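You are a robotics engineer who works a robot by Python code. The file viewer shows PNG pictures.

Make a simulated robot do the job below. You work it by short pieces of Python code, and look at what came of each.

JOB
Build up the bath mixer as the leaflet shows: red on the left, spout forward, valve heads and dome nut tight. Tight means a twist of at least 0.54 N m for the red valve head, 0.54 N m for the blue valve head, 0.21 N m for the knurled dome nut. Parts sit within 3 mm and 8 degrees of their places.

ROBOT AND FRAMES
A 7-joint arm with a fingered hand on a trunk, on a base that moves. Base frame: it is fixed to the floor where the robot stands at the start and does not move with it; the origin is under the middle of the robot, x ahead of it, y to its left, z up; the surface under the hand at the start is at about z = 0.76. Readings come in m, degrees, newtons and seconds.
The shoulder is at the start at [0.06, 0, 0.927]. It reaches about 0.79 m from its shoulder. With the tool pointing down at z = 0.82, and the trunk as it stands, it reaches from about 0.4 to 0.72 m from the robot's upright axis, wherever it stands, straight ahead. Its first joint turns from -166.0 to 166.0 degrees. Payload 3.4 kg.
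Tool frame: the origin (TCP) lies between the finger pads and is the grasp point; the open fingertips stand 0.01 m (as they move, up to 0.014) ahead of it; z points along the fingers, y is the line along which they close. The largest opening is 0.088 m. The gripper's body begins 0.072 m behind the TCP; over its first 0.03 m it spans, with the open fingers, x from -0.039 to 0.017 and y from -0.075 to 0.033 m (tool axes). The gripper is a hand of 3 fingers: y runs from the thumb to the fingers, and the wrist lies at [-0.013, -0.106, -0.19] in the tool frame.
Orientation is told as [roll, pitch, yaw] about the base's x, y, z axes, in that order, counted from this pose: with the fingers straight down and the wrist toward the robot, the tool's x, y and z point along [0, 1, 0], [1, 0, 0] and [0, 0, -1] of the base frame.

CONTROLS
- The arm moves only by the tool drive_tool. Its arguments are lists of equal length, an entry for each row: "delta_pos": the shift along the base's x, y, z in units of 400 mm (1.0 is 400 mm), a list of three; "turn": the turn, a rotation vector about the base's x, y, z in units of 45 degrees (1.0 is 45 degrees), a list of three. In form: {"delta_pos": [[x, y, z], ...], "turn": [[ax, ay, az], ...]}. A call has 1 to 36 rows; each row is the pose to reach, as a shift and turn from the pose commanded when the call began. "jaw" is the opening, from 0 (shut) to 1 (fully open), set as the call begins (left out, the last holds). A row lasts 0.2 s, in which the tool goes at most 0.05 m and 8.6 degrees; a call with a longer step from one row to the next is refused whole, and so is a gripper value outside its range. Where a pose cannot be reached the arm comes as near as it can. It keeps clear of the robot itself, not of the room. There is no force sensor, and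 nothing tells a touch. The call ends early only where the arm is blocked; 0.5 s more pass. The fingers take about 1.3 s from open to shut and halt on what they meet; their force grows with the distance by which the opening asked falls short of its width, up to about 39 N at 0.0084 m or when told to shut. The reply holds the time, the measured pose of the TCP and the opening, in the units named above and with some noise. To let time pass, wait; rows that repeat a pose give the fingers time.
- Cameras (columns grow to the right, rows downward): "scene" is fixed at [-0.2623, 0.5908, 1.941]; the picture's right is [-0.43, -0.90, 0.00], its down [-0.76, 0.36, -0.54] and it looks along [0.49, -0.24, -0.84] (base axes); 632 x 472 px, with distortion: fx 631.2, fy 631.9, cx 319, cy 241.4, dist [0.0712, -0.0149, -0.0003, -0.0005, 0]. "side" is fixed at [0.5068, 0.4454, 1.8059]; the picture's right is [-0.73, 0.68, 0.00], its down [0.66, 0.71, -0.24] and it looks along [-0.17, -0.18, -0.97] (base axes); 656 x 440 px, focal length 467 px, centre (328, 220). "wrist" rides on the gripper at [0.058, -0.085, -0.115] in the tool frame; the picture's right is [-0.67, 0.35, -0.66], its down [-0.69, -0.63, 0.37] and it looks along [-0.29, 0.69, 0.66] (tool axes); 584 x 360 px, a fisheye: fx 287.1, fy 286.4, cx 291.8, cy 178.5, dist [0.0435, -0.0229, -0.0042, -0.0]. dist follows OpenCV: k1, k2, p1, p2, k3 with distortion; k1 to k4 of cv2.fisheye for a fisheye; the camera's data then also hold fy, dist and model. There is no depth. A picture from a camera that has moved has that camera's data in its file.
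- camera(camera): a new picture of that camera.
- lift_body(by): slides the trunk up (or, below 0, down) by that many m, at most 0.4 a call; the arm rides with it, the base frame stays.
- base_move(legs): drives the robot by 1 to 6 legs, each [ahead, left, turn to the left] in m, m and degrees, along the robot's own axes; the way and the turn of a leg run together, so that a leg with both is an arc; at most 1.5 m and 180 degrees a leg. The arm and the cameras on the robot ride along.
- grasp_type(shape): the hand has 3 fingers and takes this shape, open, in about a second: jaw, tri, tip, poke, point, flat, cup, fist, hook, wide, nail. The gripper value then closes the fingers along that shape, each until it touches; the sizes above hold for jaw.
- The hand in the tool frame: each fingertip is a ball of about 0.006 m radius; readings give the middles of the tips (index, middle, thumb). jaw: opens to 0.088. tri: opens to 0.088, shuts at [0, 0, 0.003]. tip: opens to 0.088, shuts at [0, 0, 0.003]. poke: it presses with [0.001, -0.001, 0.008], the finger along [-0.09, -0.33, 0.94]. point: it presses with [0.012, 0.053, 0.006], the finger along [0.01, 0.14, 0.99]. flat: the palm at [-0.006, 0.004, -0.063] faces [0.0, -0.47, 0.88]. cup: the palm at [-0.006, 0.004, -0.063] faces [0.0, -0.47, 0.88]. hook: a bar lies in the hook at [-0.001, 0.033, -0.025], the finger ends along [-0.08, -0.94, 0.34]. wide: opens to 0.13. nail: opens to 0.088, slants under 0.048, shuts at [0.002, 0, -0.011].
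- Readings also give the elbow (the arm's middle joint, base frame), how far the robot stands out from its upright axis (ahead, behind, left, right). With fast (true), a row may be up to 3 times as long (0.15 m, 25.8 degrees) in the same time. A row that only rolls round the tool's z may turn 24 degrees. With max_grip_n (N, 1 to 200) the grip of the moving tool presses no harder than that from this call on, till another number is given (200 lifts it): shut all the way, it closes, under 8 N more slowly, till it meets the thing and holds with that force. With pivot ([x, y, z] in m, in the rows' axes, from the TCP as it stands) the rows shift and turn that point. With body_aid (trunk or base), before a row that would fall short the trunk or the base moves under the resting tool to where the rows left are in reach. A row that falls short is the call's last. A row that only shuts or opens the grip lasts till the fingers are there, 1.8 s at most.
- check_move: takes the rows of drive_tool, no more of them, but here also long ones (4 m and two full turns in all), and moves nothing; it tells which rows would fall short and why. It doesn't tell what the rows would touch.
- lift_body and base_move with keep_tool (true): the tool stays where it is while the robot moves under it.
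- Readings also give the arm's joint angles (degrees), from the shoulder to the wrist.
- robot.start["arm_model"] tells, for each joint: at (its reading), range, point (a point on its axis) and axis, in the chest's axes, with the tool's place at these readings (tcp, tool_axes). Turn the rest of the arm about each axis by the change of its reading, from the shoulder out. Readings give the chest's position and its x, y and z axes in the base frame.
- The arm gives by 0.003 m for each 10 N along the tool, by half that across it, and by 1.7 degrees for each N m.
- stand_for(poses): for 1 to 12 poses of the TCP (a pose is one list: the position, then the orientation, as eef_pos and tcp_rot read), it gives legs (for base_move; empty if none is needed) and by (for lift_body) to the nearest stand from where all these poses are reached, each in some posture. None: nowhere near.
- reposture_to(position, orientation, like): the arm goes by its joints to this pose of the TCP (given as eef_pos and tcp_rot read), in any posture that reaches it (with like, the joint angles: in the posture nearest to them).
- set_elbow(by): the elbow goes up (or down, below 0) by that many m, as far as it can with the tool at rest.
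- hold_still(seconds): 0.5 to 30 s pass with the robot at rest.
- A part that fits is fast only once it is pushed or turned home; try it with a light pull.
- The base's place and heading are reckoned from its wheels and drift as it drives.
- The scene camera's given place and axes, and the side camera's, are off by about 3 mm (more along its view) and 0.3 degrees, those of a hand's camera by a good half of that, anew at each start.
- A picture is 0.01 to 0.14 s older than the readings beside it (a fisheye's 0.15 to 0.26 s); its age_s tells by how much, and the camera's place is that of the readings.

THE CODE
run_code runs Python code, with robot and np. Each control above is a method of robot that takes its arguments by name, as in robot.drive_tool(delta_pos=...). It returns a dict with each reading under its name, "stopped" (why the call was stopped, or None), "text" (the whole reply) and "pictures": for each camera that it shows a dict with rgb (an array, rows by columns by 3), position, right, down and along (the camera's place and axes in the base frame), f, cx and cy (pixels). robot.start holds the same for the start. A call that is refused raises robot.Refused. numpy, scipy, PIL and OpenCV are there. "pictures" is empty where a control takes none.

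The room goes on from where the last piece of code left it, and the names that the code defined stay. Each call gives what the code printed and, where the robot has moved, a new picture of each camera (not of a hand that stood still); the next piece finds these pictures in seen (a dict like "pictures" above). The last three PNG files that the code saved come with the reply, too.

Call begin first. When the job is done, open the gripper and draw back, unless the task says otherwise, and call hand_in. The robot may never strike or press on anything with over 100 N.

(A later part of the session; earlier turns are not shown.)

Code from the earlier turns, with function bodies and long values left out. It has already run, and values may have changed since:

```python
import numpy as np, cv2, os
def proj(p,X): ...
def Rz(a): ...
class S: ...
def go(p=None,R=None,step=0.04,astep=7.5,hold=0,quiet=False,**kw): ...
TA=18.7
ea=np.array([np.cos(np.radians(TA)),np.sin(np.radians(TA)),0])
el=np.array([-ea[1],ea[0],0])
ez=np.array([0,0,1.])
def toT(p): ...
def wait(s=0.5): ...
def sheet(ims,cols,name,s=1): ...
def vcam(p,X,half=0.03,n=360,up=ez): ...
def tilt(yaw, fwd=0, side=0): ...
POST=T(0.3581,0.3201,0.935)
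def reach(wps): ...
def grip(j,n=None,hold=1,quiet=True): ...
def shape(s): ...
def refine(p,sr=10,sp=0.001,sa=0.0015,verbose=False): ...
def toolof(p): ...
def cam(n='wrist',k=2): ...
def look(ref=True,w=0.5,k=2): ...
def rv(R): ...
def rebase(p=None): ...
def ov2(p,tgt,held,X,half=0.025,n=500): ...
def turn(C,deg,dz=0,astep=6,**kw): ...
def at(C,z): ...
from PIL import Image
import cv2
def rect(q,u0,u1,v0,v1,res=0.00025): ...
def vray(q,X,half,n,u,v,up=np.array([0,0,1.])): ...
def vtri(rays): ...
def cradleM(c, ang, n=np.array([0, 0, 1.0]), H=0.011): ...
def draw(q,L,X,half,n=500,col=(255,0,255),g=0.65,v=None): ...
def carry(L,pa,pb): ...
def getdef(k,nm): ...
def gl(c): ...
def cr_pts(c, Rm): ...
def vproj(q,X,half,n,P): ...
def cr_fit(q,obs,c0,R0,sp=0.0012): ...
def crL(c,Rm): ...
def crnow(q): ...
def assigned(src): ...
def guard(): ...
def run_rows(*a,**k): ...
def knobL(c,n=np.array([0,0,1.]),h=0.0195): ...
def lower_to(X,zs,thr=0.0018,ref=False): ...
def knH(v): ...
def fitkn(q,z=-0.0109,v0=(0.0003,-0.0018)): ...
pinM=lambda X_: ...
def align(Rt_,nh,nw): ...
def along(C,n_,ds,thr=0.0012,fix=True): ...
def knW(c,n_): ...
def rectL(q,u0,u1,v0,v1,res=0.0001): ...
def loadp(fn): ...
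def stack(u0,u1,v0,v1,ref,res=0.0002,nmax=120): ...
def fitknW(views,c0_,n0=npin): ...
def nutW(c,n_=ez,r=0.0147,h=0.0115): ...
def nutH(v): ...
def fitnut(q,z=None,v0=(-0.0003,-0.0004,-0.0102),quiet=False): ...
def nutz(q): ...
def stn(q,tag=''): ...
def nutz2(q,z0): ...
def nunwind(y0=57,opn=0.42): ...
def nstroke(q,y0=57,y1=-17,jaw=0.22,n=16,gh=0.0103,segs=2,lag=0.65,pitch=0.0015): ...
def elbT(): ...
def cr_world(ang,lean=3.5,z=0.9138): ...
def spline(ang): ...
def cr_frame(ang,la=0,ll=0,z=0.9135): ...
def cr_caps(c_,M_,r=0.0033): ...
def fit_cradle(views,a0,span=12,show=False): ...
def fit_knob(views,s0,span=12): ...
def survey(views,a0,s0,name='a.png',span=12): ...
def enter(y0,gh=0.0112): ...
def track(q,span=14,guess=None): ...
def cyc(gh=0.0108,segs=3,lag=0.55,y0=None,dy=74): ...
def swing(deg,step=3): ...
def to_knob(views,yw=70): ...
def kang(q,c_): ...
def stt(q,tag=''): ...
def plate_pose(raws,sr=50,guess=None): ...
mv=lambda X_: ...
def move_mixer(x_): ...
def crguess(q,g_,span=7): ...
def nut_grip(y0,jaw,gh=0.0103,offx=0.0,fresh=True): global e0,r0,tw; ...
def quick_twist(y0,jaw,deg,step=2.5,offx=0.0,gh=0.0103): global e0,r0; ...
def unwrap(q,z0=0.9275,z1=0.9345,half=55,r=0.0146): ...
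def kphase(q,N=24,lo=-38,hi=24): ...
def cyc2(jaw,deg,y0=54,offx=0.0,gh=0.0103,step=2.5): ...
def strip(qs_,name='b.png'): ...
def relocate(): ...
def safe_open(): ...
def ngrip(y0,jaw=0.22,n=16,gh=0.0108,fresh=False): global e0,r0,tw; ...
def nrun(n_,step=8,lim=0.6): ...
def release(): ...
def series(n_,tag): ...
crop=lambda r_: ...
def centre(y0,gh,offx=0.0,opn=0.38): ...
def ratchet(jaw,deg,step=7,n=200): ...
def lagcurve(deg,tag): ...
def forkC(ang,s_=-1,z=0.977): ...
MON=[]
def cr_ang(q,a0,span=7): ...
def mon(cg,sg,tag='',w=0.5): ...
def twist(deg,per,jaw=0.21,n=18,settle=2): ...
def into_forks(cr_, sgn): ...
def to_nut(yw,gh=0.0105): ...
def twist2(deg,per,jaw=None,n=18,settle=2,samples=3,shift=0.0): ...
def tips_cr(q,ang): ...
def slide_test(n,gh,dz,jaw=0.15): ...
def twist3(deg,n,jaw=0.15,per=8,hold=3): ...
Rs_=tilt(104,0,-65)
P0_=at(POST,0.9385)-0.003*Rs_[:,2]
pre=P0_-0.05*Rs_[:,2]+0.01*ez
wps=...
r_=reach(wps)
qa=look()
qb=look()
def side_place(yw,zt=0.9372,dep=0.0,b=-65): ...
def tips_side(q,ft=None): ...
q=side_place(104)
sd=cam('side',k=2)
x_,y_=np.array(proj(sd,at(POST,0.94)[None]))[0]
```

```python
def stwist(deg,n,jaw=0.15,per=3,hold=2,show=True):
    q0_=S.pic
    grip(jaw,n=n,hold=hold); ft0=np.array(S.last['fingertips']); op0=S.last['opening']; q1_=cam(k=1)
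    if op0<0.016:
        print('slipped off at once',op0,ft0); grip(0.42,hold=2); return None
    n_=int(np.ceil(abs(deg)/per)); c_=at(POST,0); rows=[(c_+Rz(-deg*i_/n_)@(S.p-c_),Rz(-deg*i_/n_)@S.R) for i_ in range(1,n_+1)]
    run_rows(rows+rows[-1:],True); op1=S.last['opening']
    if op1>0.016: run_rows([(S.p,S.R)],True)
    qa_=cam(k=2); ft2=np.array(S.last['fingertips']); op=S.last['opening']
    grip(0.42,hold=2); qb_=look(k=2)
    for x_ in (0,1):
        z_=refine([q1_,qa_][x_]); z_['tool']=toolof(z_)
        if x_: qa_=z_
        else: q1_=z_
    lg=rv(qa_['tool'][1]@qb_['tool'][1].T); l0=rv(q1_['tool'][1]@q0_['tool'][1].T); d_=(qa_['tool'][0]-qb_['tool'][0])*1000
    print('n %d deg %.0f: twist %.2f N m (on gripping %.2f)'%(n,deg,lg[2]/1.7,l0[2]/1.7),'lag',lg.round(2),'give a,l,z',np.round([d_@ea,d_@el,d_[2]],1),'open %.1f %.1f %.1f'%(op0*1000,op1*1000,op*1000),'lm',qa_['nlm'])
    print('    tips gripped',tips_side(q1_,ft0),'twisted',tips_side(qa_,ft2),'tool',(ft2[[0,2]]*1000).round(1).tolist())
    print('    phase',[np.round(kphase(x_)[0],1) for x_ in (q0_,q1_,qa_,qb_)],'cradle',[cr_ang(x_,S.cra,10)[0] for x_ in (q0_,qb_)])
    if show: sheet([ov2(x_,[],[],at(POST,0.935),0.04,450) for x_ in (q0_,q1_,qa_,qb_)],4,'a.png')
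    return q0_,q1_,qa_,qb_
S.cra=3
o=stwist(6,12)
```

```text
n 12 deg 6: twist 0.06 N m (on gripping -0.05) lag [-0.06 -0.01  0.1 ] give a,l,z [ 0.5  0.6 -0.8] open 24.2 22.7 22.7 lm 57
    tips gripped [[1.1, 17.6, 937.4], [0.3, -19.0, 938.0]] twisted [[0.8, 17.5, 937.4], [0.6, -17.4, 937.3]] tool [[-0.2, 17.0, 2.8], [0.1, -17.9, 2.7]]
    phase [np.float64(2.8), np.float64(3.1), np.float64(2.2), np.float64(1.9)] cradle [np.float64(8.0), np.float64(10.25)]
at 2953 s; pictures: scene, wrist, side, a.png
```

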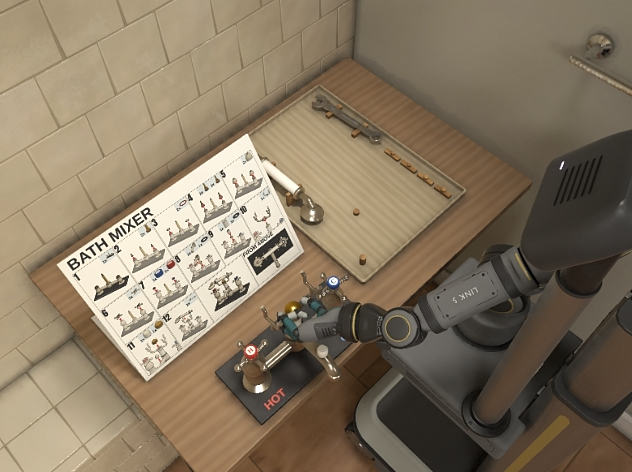

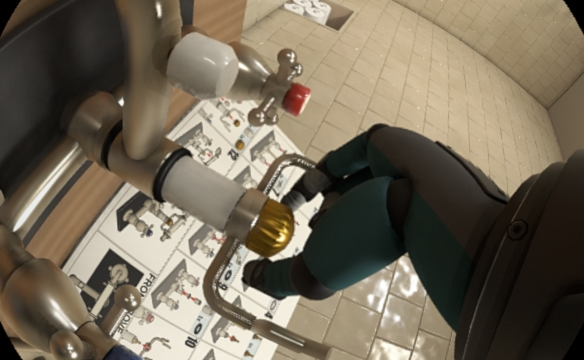

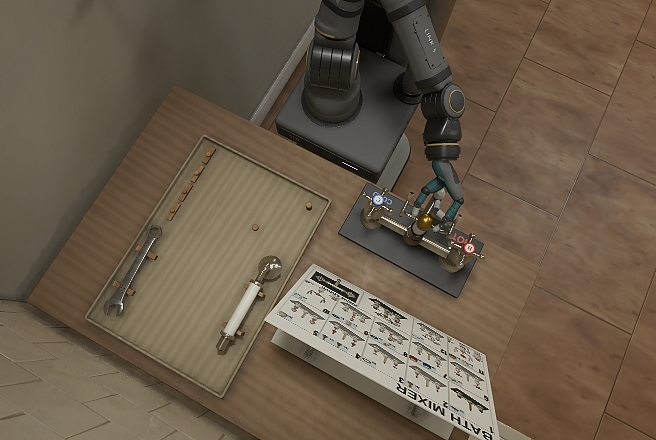

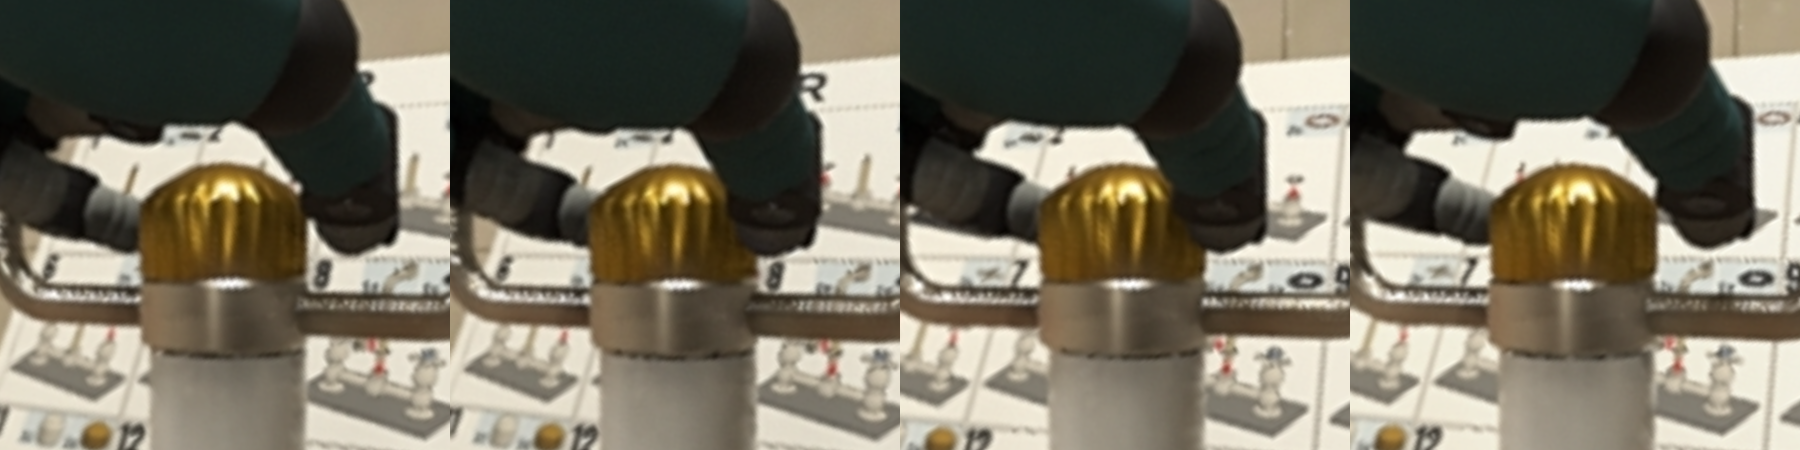

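```python
print(reach([(P0_,tilt(112,0,-65)),(P0_,tilt(90,0,-65))])[0])
q=side_place(110); print(tips_side(q),S.last['joint angles'])
o=stwist(18,22,per=6)
sd=cam('side',k=2)
x_,y_=np.array(proj(sd,at(POST,0.94)[None]))[0]
Image.fromarray(sd['rgb']).crop((int(x_)-60,int(y_)-80,int(x_)+60,int(y_)+40)).resize((720,720),Image.BICUBIC).save('b.png')
```

```text
True
[[0.5, 24.0, 936.3], [0.9, -24.8, 937.7]] [-24.2, -27.8, 44.6, 145.0, -115.2, 16.2, 68.4]
n 22 deg 18: twist -0.07 N m (on gripping -0.00) lag [-0.11  0.17 -0.12] give a,l,z [ 3.2 -1.  -0.6] open 22.9 21.2 18.7 lm 62
    tips gripped [[0.9, 15.9, 936.5], [0.8, -19.0, 936.7]] twisted [[1.1, 14.9, 937.1], [2.3, -15.0, 938.1]] tool [[0.5, 13.9, 2.4], [-0.9, -16.0, 3.0]]
    phase [np.float64(2.6), np.float64(3.1), np.float64(1.0), np.float64(1.3)] cradle [np.float64(3.0), np.float64(-4.75)]
at 2961 s; pictures: scene, wrist, side, a.png, b.png
```

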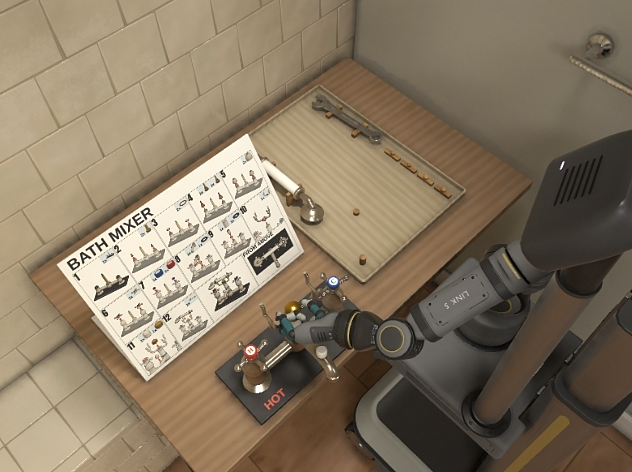

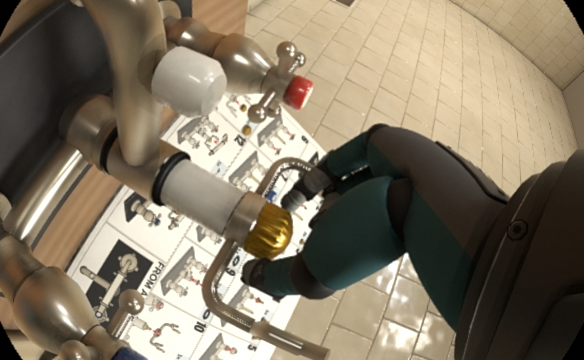

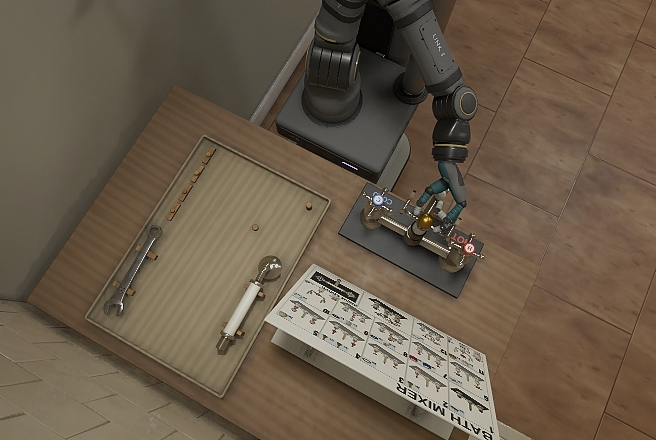

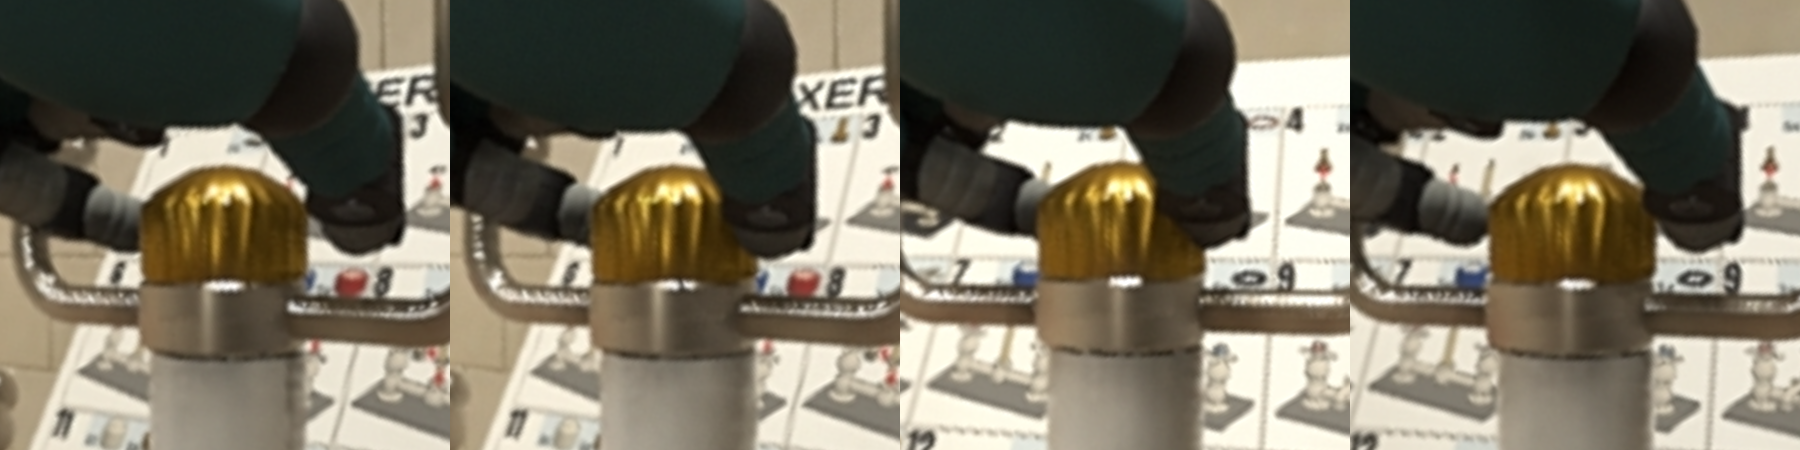

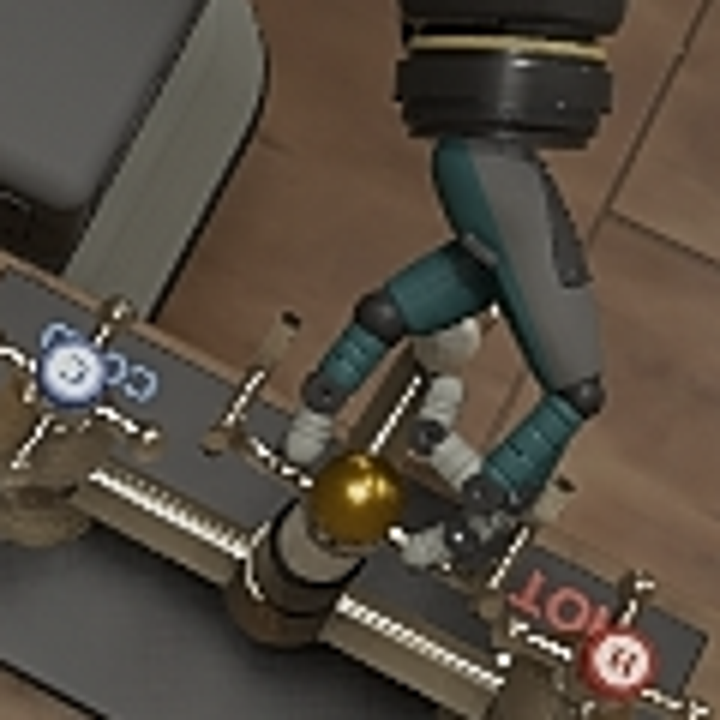

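```python
q=side_place(100,dep=0.0005); print(tips_side(q),S.last['joint angles'])
grip(0.15,n=12,hold=3); wait(1.0); qg=look(); print('gripped',S.last['opening'],tips_side(qg),'phase %.1f'%kphase(qg)[0])
fw=np.array([S.R[0,2],S.R[1,2],0]); fw/=np.linalg.norm(fw)
t0=S.last['time_s']; go(S.p-0.004*fw,S.R,quiet=True); rec=[]
for k_ in range(4):
    rec.append((S.last['time_s']-t0,cam(k=1),S.last['fingertips'],S.last['opening']))
    if k_<3: run_rows([(S.p,S.R)]*(1 if k_<2 else 5),True)
grip(0.42,hold=2); wait(0.5); rec.append((S.last['time_s']-t0,cam(k=2),S.last['fingertips'],S.last['opening']))
for t_,q,ft,op in rec:
    q=refine(q); q['tool']=toolof(q); e_=(q['tool'][0]-S.p)*1000
    print('t %.1f fwd %.2f side %.2f up %.2f'%(t_,e_@fw,e_@np.cross(ez,fw),e_[2]),'rot',rv(q['tool'][1]@S.R.T).round(2),'open',op,tips_side(q,ft),'phase %.1f'%kphase(q)[0])
```

```text
[[-0.8, 25.4, 937.7], [-0.1, -24.7, 937.4]] [-18.1, -24.3, 56.0, 139.6, -88.5, 27.4, 50.3]
gripped 0.0261 [[0.3, 17.8, 936.9], [-0.2, -18.4, 937.2]] phase 2.2
t 0.5 fwd 3.80 side -0.19 up -0.69 rot [ 0.02 -0.11 -0.01] open 0.0252 [[0.1, 18.1, 936.2], [-0.0, -19.0, 937.9]] phase 2.0
t 0.8 fwd 3.19 side -0.40 up -0.95 rot [ 0.03 -0.09 -0.07] open 0.0253 [[-0.5, 17.9, 935.9], [-0.7, -19.2, 937.6]] phase 2.0
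t 1.1 fwd 3.17 side -0.39 up -0.96 rot [ 0.05 -0.09 -0.07] open 0.0253 [[-0.5, 17.9, 935.9], [-0.7, -19.2, 937.6]] phase 1.9
t 2.2 fwd 3.16 side -0.42 up -0.97 rot [ 0.05 -0.09 -0.07] open 0.0253 [[-0.5, 17.9, 935.9], [-0.7, -19.2, 937.6]] phase 2.0
t 4.2 fwd -0.38 side 0.19 up -1.44 rot [ 0.06 -0.14  0.06] open 0.0374 [[-4.0, 24.5, 935.6], [-3.2, -24.1, 935.6]] phase 1.9
at 2969 s; pictures: scene, wrist, side
```

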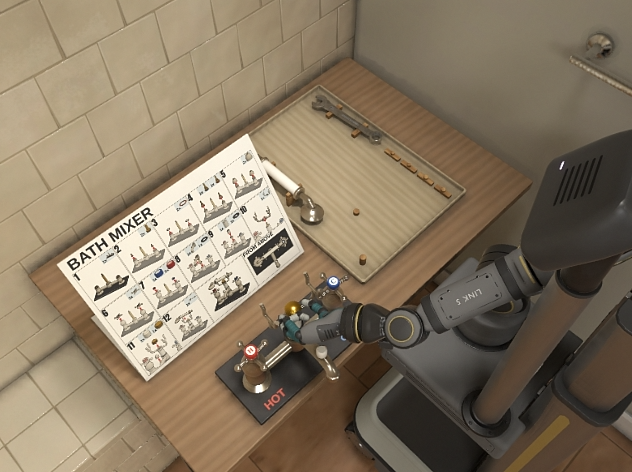

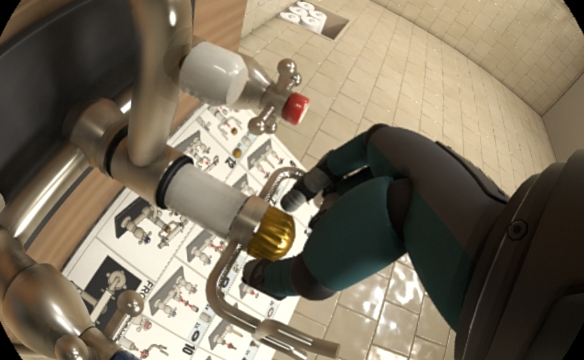

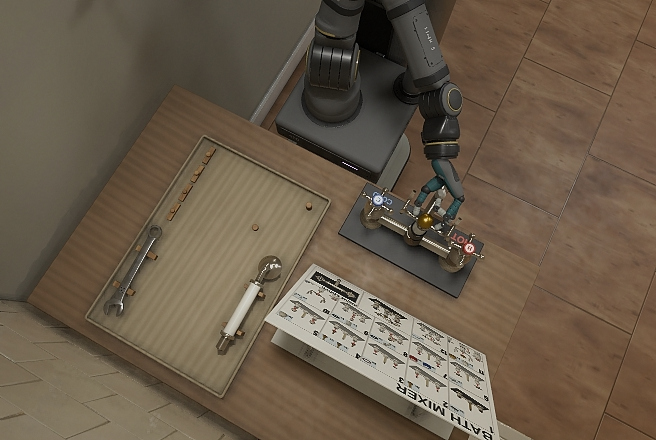

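```python
q=side_place(100,dep=0.0); qs0=q
grip(0.15,n=13,hold=3); wait(1.0); SEQ=[]
def srec(tag):
    q=look(); e_=(q['tool'][0]-S.p)*1000; fw=np.array([S.R[0,2],S.R[1,2],0]); fw/=np.linalg.norm(fw)
    SEQ.append(q); print(tag,'lag %.2f'%rv(q['tool'][1]@S.R.T)[2],'fwd %.1f side %.1f up %.1f'%(e_@fw,e_@np.cross(ez,fw),e_[2]),'open %.1f'%(S.last['opening']*1000),tips_side(q),'phase %.1f'%kphase(q)[0])
srec(0); tot=0
for d_ in (2.5,2.5,2.5,-2.5,-2.5,-2.5,-2.5,-2.5,-2.5):
    turn(at(POST,0),d_,astep=2.5); tot+=d_; srec(tot)
    if S.last['opening']<0.018: break
grip(0.42,hold=2); srec('open')
def strip(q,az0,z0=0.9275,z1=0.9365,r=0.0146,half=60,h=40):
    an_=np.arange(az0-half,az0+half,0.1); zz=np.linspace(z1,z0,h); A_,Z_=np.meshgrid(np.radians(an_),zz)
    X_=np.stack([POST[0]+r*np.cos(A_),POST[1]+r*np.sin(A_),Z_],-1)
    uv=np.array(proj(q,X_.reshape(-1,3))).reshape(A_.shape+(2,)).astype(np.float32)
    return cv2.remap(q['rgb'].astype(np.float32),uv[...,0],uv[...,1],cv2.INTER_CUBIC)
c_=qs0['position']-POST; az0=np.degrees(np.arctan2(c_[1],c_[0]))
im=np.vstack([np.vstack([strip(x_,az0,h=60),np.zeros((4,1200,3))[:,:strip(x_,az0).shape[1]]]) for x_ in SEQ])
Image.fromarray((255*(np.clip(im,0,255)/255)**0.6).astype(np.uint8)).save('a.png')
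```

```text
0 lag 0.07 fwd 0.1 side -0.1 up -1.6 open 24.8 [[0.7, 16.1, 936.3], [-0.1, -19.6, 937.2]] phase 1.9
2.5 lag -0.23 fwd 0.3 side -0.0 up -1.2 open 24.4 [[1.0, 16.2, 936.6], [-0.7, -19.5, 936.5]] phase 2.3
5.0 lag -0.36 fwd 0.3 side -0.2 up -1.0 open 23.7 [[0.9, 16.0, 936.7], [0.9, -19.5, 937.0]] phase 2.9
7.5 lag -0.38 fwd -0.3 side -0.6 up -1.1 open 21.9 [[1.7, 17.5, 936.3], [0.6, -18.1, 937.2]] phase 2.0
5.0 lag 0.03 fwd 0.0 side -0.4 up -1.0 open 21.8 [[2.0, 17.8, 936.5], [0.9, -17.8, 937.2]] phase 3.2
2.5 lag 0.10 fwd 0.1 side -0.2 up -0.9 open 21.4 [[2.1, 17.4, 936.9], [1.1, -19.0, 937.5]] phase 3.5
0.0 lag 0.29 fwd 0.1 side 0.2 up -0.9 open 21.5 [[1.4, 17.5, 937.4], [1.2, -18.6, 937.5]] phase 3.1
-2.5 lag 0.42 fwd 0.1 side 0.5 up -0.8 open 21.5 [[1.4, 17.8, 937.5], [0.7, -18.3, 937.6]] phase 1.7
-5.0 lag 0.41 fwd -0.1 side 0.9 up -0.8 open 21.5 [[0.4, 16.7, 937.8], [0.8, -19.7, 937.9]] phase 1.8
-7.5 lag 0.35 fwd 0.3 side 1.2 up -0.9 open 21.0 [[0.7, 17.0, 937.7], [1.2, -19.4, 938.0]] phase 2.1
open lag 0.05 fwd -0.4 side 0.3 up 0.2 open 37.1 [[0.6, 24.0, 938.3], [0.2, -24.4, 938.4]] phase 1.9
at 2988 s; pictures: scene, wrist, side, a.png
```

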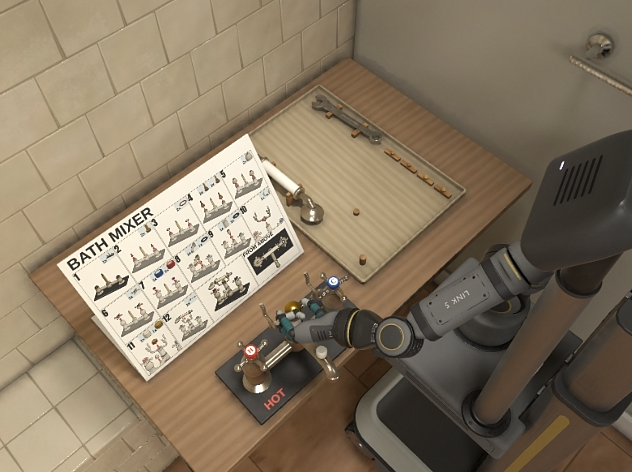

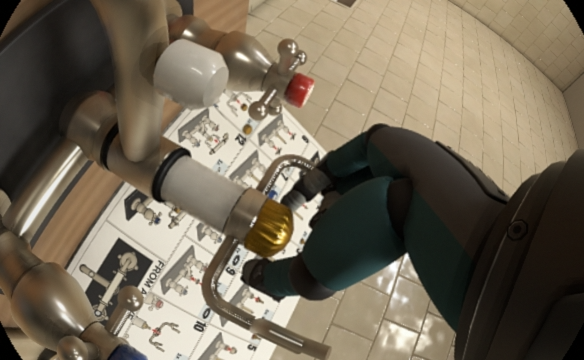

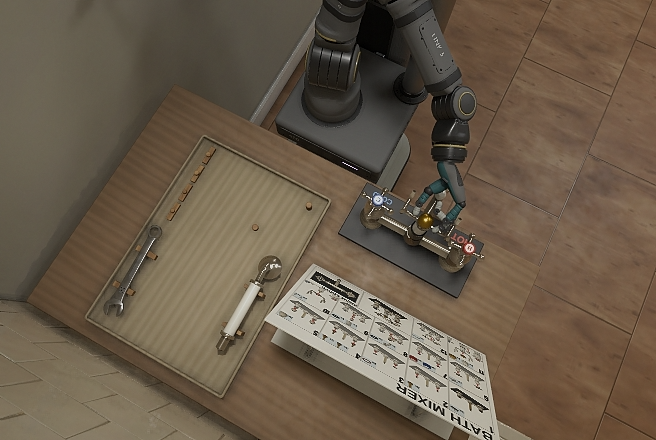

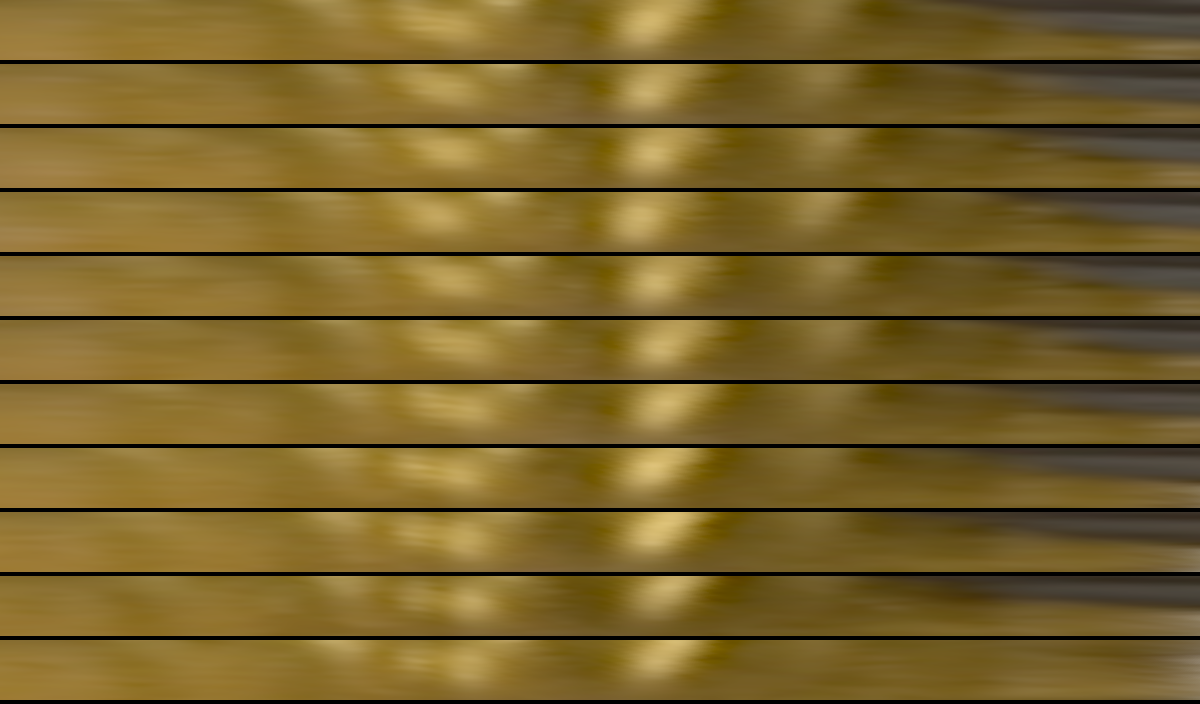

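```python
def stepped(yw,n,steps,jaw=0.15,zt=0.9372,dep=0.0):
    global SEQ
    q=side_place(yw,zt=zt,dep=dep); SEQ=[]; srec('free')
    grip(jaw,n=n,hold=3); srec(0); tot=0
    for d_ in steps:
        turn(at(POST,0),d_,astep=2.5); tot+=d_; srec(tot)
        if S.last['opening']<0.0175: break
    grip(0.42,hold=2); srec('open')
    im=np.vstack([np.vstack([strip(x_,az0,h=60),np.zeros((4,1200,3))[:,:strip(x_,az0).shape[1]]]) for x_ in SEQ])
    Image.fromarray((255*(np.clip(im,0,255)/255)**0.6).astype(np.uint8)).save('a.png')
stepped(104,22,[-2.5]*5,dep=0.0005)
```

```text
free lag -0.14 fwd 0.2 side 1.0 up 0.2 open 37.1 [[1.1, 24.4, 937.0], [0.7, -24.0, 937.1]] phase 1.6
0 lag -0.17 fwd 1.0 side 0.5 up -0.3 open 21.9 [[2.3, 16.8, 937.4], [0.4, -18.4, 936.7]] phase 2.3
-2.5 lag 0.21 fwd 0.9 side 0.9 up 0.1 open 21.1 [[1.2, 16.3, 936.7], [1.9, -18.4, 936.9]] phase 2.0
-5.0 lag 0.31 fwd 0.8 side 1.0 up -0.5 open 21.0 [[1.0, 16.4, 936.1], [1.7, -18.6, 937.6]] phase 2.1
-7.5 lag 0.63 fwd 0.8 side 1.1 up -0.7 open 20.2 [[1.0, 16.5, 936.0], [1.7, -18.5, 937.5]] phase 2.0
-10.0 lag 0.55 fwd 0.8 side 1.5 up -0.3 open 20.3 [[1.1, 16.9, 936.4], [1.8, -18.1, 937.9]] phase 1.3
-12.5 lag 0.48 fwd 1.3 side 1.5 up -0.3 open 20.2 [[1.6, 16.9, 936.4], [2.3, -18.1, 937.9]] phase 1.7
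open lag 0.05 fwd -1.0 side 1.0 up 0.5 open 37.6 [[0.2, 24.6, 937.9], [-1.1, -24.6, 938.3]] phase 1.2
at 3000 s; pictures: scene, wrist, side, a.png
```

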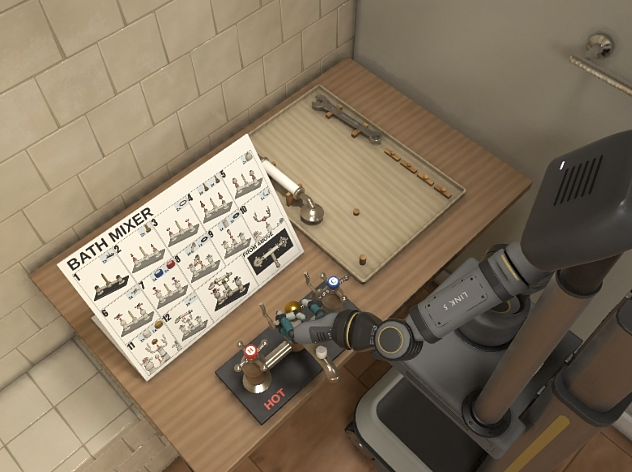

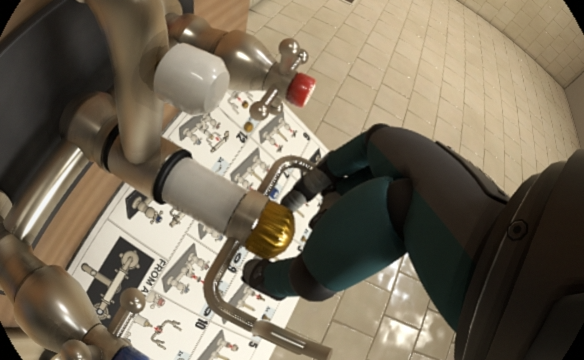

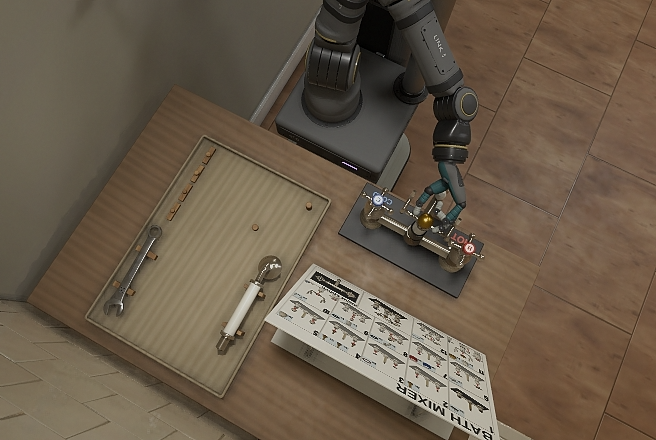

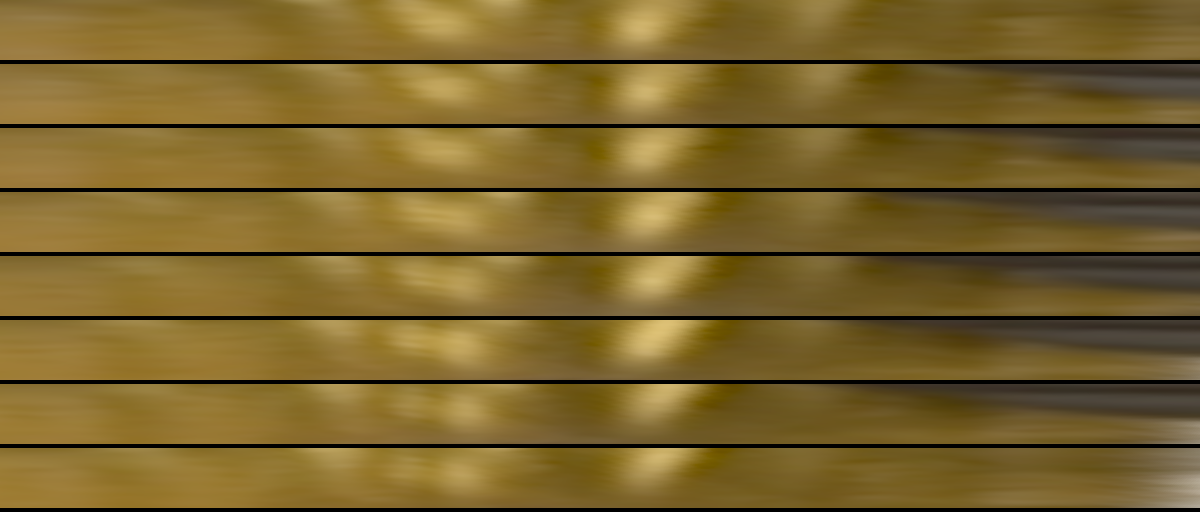

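```python
def side_out():
    go(S.p-0.05*S.R[:,2]+0.01*ez,S.R,step=0.015,quiet=True)
    go(at(S.p,1.03),S.R,step=0.02,quiet=True)
    go(at(POST,1.04)-0.02*ea,tilt(100,0,-35),astep=6,quiet=True); go(at(POST,1.04),tilt(100),astep=6,quiet=True)
    print(S.last['joint angles'])
side_out()
shape('tri'); grip(0.42,n=200)
go(at(POST,1.018)-0.01*ea,tilt(70),quiet=True); v2=look()
go(at(POST,1.018),tilt(42),quiet=True); v1=look(); print(S.last['joint angles'])
ca=cr_ang(v2,-3,14)[0]; print(survey([v1,v2],ca,-3,span=5)); S.cra=S.cr[0]
q=enter(42,0.0125); print('phase',kphase(q)); K3=q
go(at(S.p,1.015),S.R,step=0.02,quiet=True)
```

```text
[-54.7, -7.7, -9.4, 96.6, 22.7, 62.0, -42.3]
[-41.4, -11.3, 18.8, 103.7, -20.9, 58.2, 43.8]
cradle ang -5.7 lean a 0.3 l 0.8 score 0.50
spout ang -5.2 r 79.5 knob z 882.3 score 0.82
(array([-5.6872,  0.2881,  0.7593]), np.float64(-5.222931955694761), array([0.1428, 0.3954, 0.8823]))
open: nut z 926.90 x 0.2 s 0.54
phase (np.float64(5.143085966092797), np.float64(0.023740344260552253), 24)
at 3016 s; pictures: scene, wrist, side, a.png
```

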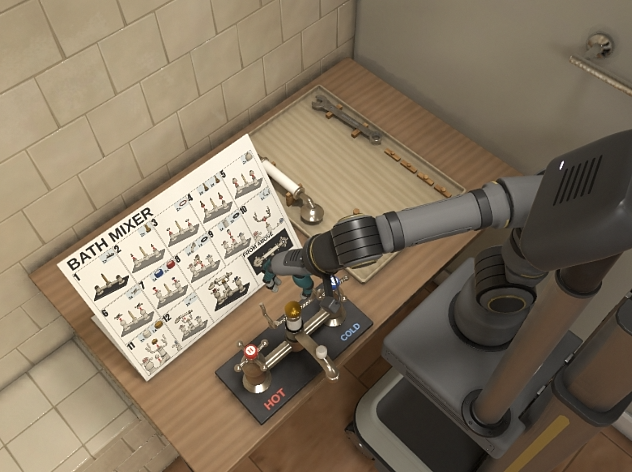

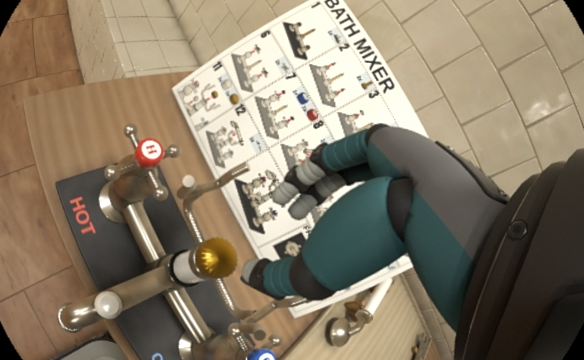

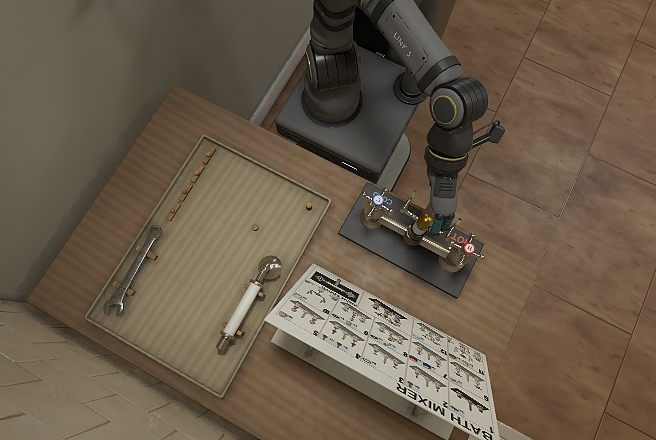

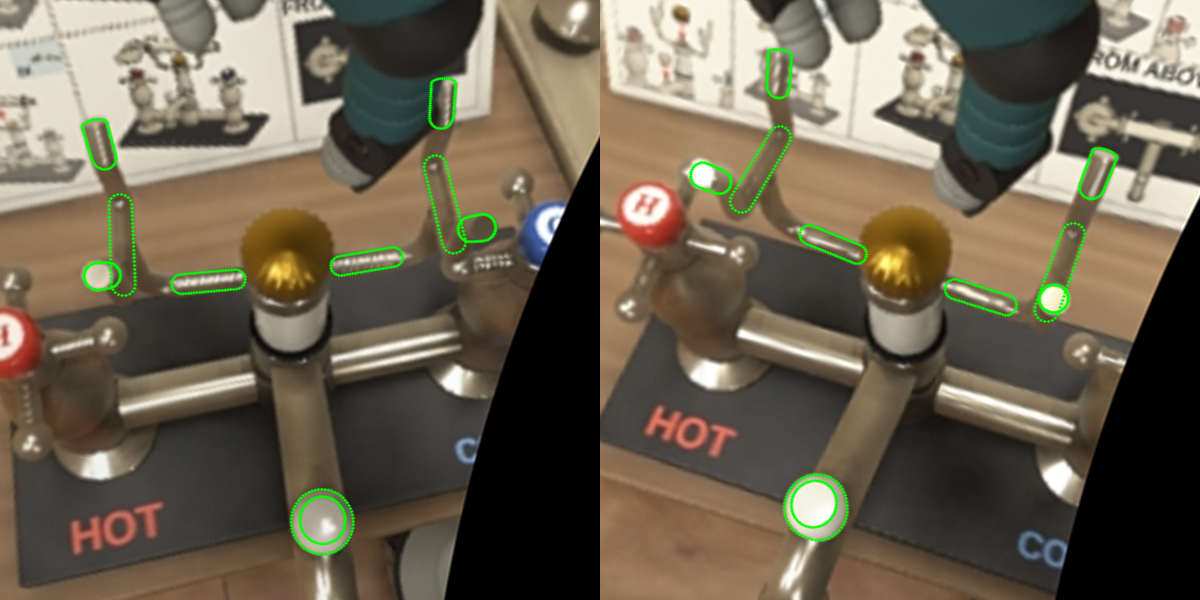

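```python
S.sa=-5.2
print(reach([(at(POST,1.012),tilt(70)),(at(POST,1.005),tilt(103)),(at(POST,0.972),tilt(103)),(at(POST,0.972),tilt(115))])[0])
q,ca,sa=into_forks(-5.7,+1); print(S.last['joint angles'])
for i in range(2):
    turn(at(POST,0),2.2,astep=1.1); q,ca,sa=mon(ca+1.5,sa)
sheet([ov2(m['q'],cr_caps(*cr_frame(*m['cr'])),[],at(POST,0.95),0.09,600) for m in (MON[-3],MON[-1])],2,'a.png')
```

```text
True
in yaw 103.0 lag 0.23 (read 0.27 -> 0.27) tilt [0.09 0.2 ] e [-0.5 -0.1  0.7] | cradle -5.7 (0.47) spout -5.7 phase 4.4 (0.025) | tips x [ 6.8 -7.3 -0.4] y [ 48.1  48.1 -49.1]
off yaw 106.6 lag 0.01 (read 0.07 -> 0.07) tilt [-0.03  0.14] e [ 0.  -0.5 -0.4] | cradle -4.7 (0.47) spout -5.9 phase 3.9 (0.020) | tips x [ 6.8 -7.3 -0.4] y [ 48.1  48.1 -49.1]
[-52.3, -6.3, -9.4, 107.9, 30.7, 54.7, -58.0]
 yaw 108.8 lag 0.22 (read 0.07 -> 0.17) tilt [-0.03  0.1 ] e [ 0.1  0.3 -0.2] | cradle -1.9 (0.48) spout -5.1 phase 6.1 (0.019) | tips x [ 6.8 -7.3 -0.4] y [ 48.1  48.1 -49.1]
 yaw 111.0 lag 0.05 (read 0.07 -> 0.07) tilt [-0.03  0.01] e [-0.4 -0.3 -0.3] | cradle -1.2 (0.48) spout -4.7 phase -6.8 (0.022) | tips x [ 6.8 -7.3 -0.4] y [ 48.1  48.1 -49.1]
at 3028 s; pictures: scene, wrist, side, a.png
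```

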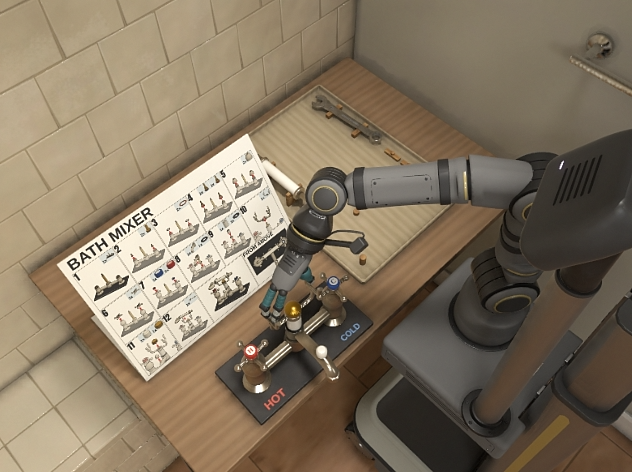

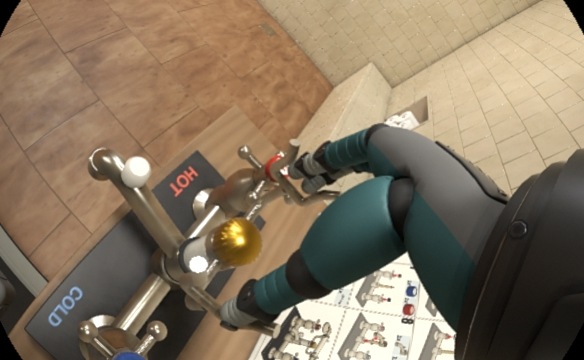

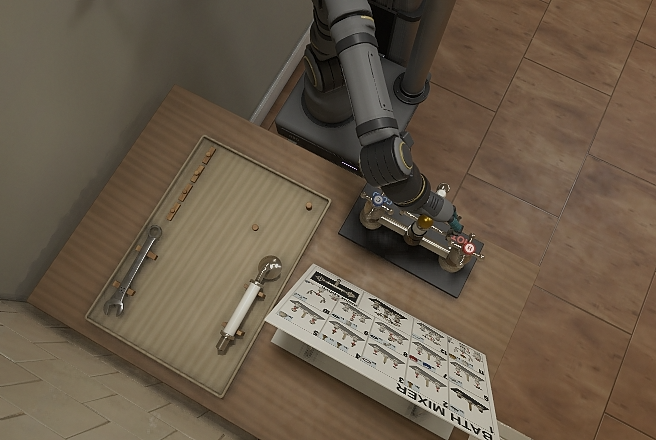

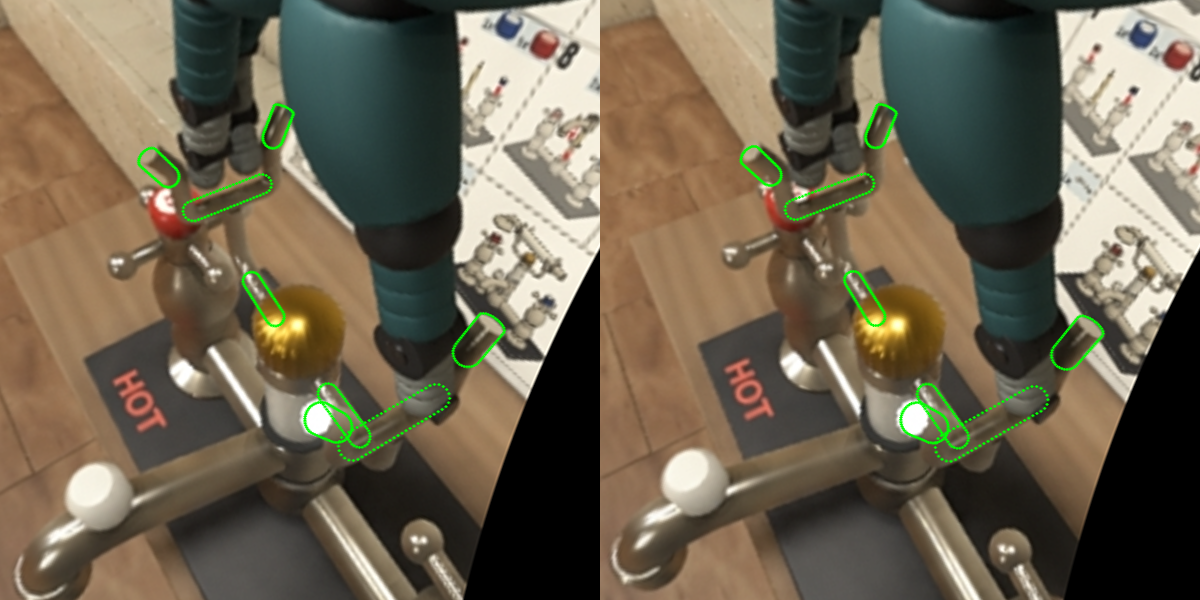

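```python
go(at(S.p,1.012),S.R,step=0.02,quiet=True); grip(0.85)
cr0=-1.2
go(forkC(cr0,z=1.015),tilt(60),quiet=True); go(forkC(cr0,z=1.01),tilt(TA+cr0),quiet=True); q=look(); rebase(q); print(S.last['joint angles'])
go(forkC(cr0,z=0.992),tilt(TA+cr0),step=0.02,quiet=True); q=look(); rebase(q); cr0=cr_ang(q,cr0,5)[0]; print('cradle',cr0)
go(forkC(cr0,z=0.977)+0.0012*tilt(TA+cr0)[:,1],tilt(TA+cr0),step=0.01,quiet=True)
def frec(tag,cg):
    q=look(); e_=S.R.T@(q['tool'][0]-S.p)*1000; ca_=cr_ang(q,cg,5)[0]; FQ.append(q)
    print(tag,'e',e_.round(2),'lag %.2f'%rv(q['tool'][1]@S.R.T)[2],'cradle %.1f'%ca_,'phase %.1f (%.3f)'%kphase(q)[:2],'open %.1f'%(S.last['opening']*1000),(np.array(S.last['fingertips'])[:,:2]*1000).round(1).tolist()); return ca_
FQ=[]; cg=frec('free',cr0)
grip(0.45,n=5,hold=3); cg=frec('pinch',cg)
for d_ in (2,2,-2,-2,-2,-2,-2):
    turn(at(POST,0),d_,astep=2); cg=frec(d_,cg+d_)
grip(0.75,hold=2); cg=frec('open',cg)
sheet([ov2(x_,[],[],at(POST,0.95),0.09,600) for x_ in (FQ[1],FQ[-2])],2,'a.png')
```

```text
[-24.6, -17.4, 33.5, 108.3, -23.7, 67.4, 65.3]
cradle -2.2
free e [-0.27 -0.75  0.8 ] lag 0.02 cradle -2.2 phase -5.3 (0.011) open 76.9 [[6.2, 40.3], [-7.3, 44.2], [0.9, -43.6]]
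pinch e [ 0.26 -0.65  1.62] lag 0.08 cradle 2.3 phase -2.1 (0.016) open 38.7 [[7.1, 27.2], [-7.9, 25.1], [-0.7, -25.5]]
2 e [ 0.12 -0.08  1.74] lag -0.12 cradle 3.3 phase -1.1 (0.015) open 39.0 [[7.1, 25.9], [-7.9, 25.1], [1.5, -27.0]]
2 e [-0.11 -0.74  1.95] lag -0.11 cradle 4.5 phase 0.2 (0.012) open 39.0 [[7.1, 25.9], [-7.9, 25.1], [1.5, -27.0]]
-2 e [-0.06 -0.64  2.32] lag -0.03 cradle 4.0 phase -0.3 (0.014) open 38.7 [[7.0, 26.5], [-7.9, 25.1], [0.3, -26.0]]
-2 e [ 0.02 -0.36  2.5 ] lag 0.08 cradle 2.3 phase -2.2 (0.020) open 38.7 [[7.0, 26.5], [-7.9, 25.1], [0.3, -26.0]]
-2 e [-0.29 -0.71  2.68] lag 0.09 cradle 0.0 phase -4.1 (0.015) open 39.0 [[6.7, 26.6], [-7.9, 25.1], [0.3, -26.0]]
-2 e [ 0.32 -0.48  2.69] lag 0.14 cradle -1.5 phase -5.9 (0.012) open 38.6 [[7.2, 25.8], [-7.9, 25.1], [0.3, -26.0]]
-2 e [ 0.31 -1.04  2.  ] lag 0.21 cradle -3.7 phase 7.2 (0.012) open 38.6 [[7.3, 26.5], [-7.9, 25.1], [0.3, -26.0]]
open e [-0.39 -0.91  1.12] lag 0.15 cradle -3.9 phase 7.4 (0.014) open 66.8 [[8.0, 37.9], [-7.9, 38.2], [-0.1, -39.5]]
at 3050 s; pictures: scene, wrist, side, a.png
```

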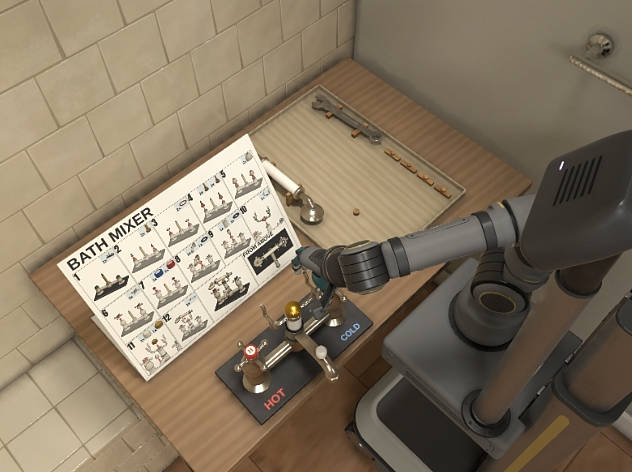

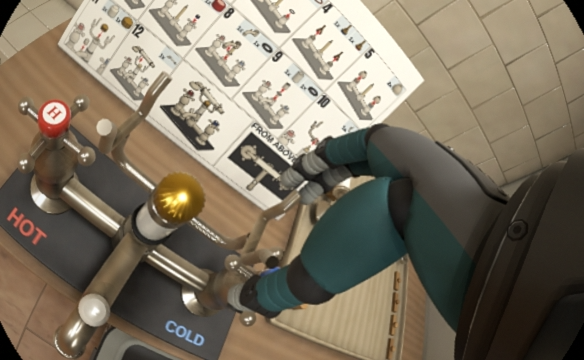

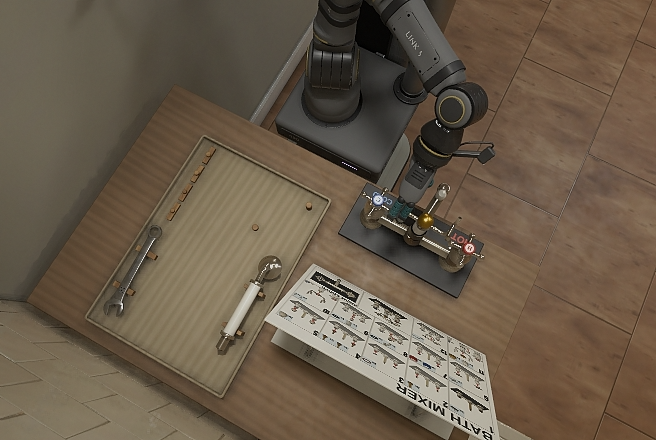

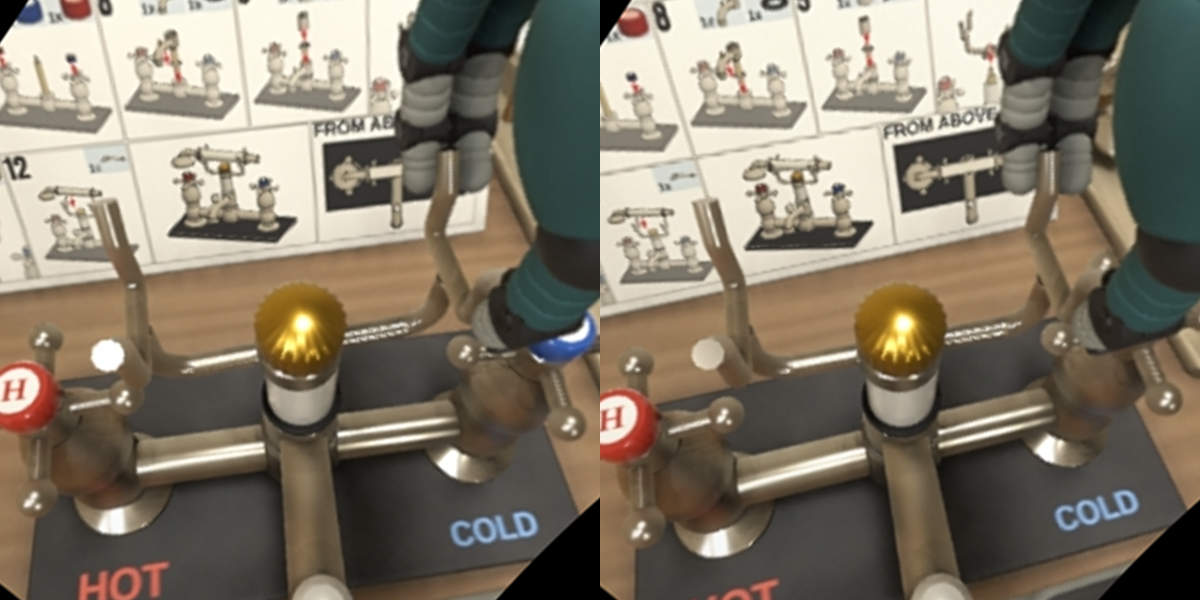

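```python
grip(0.45,n=5,hold=3); cg=frec('pinch',cg)
for d_ in (-2,-2,-2,-2):
    turn(at(POST,0),d_,astep=2); cg=frec(d_,cg+d_)
grip(0.75,hold=2); cg=frec('open',cg)
print([cr_ang(x_,0,12) for x_ in o])
sheet([ov2(x_,[],[],at(POST,0.945),0.075,450) for x_ in o],4,'a.png')
```

```text
pinch e [ 0.24 -0.96  2.04] lag 0.21 cradle -4.7 phase 7.0 (0.013) open 38.0 [[7.9, 25.8], [-8.2, 24.5], [0.9, -25.8]]
-2 e [-0.15 -0.83  2.42] lag 0.20 cradle -5.4 phase 5.8 (0.012) open 37.5 [[7.9, 25.8], [-8.2, 24.5], [0.9, -25.8]]
-2 e [ 0.58 -0.96  1.38] lag 0.31 cradle -6.4 phase 5.0 (0.011) open 37.2 [[7.9, 25.8], [-8.2, 24.5], [0.9, -25.8]]
-2 e [ 0.38 -0.44  1.94] lag 0.11 cradle -8.2 phase 6.4 (0.008) open 37.7 [[7.7, 26.5], [-8.2, 24.5], [-0.1, -26.4]]
-2 e [ 0.14 -0.74  2.28] lag 0.20 cradle -10.2 phase 6.4 (0.003) open 37.6 [[7.7, 26.5], [-8.2, 24.5], [0.2, -26.5]]
open e [-0.14 -0.87  1.19] lag 0.13 cradle -10.7 phase 6.6 (0.008) open 66.1 [[7.7, 38.2], [-7.9, 39.3], [-0.2, -39.5]]
[(np.float64(3.0), np.float64(0.423326188325882)), (np.float64(2.75), np.float64(0.42079633474349976)), (np.float64(0.75), np.float64(0.4380859553813935)), (np.float64(-4.75), np.float64(0.47494306564331057))]
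at 3059 s; pictures: scene, wrist, side, a.png
```

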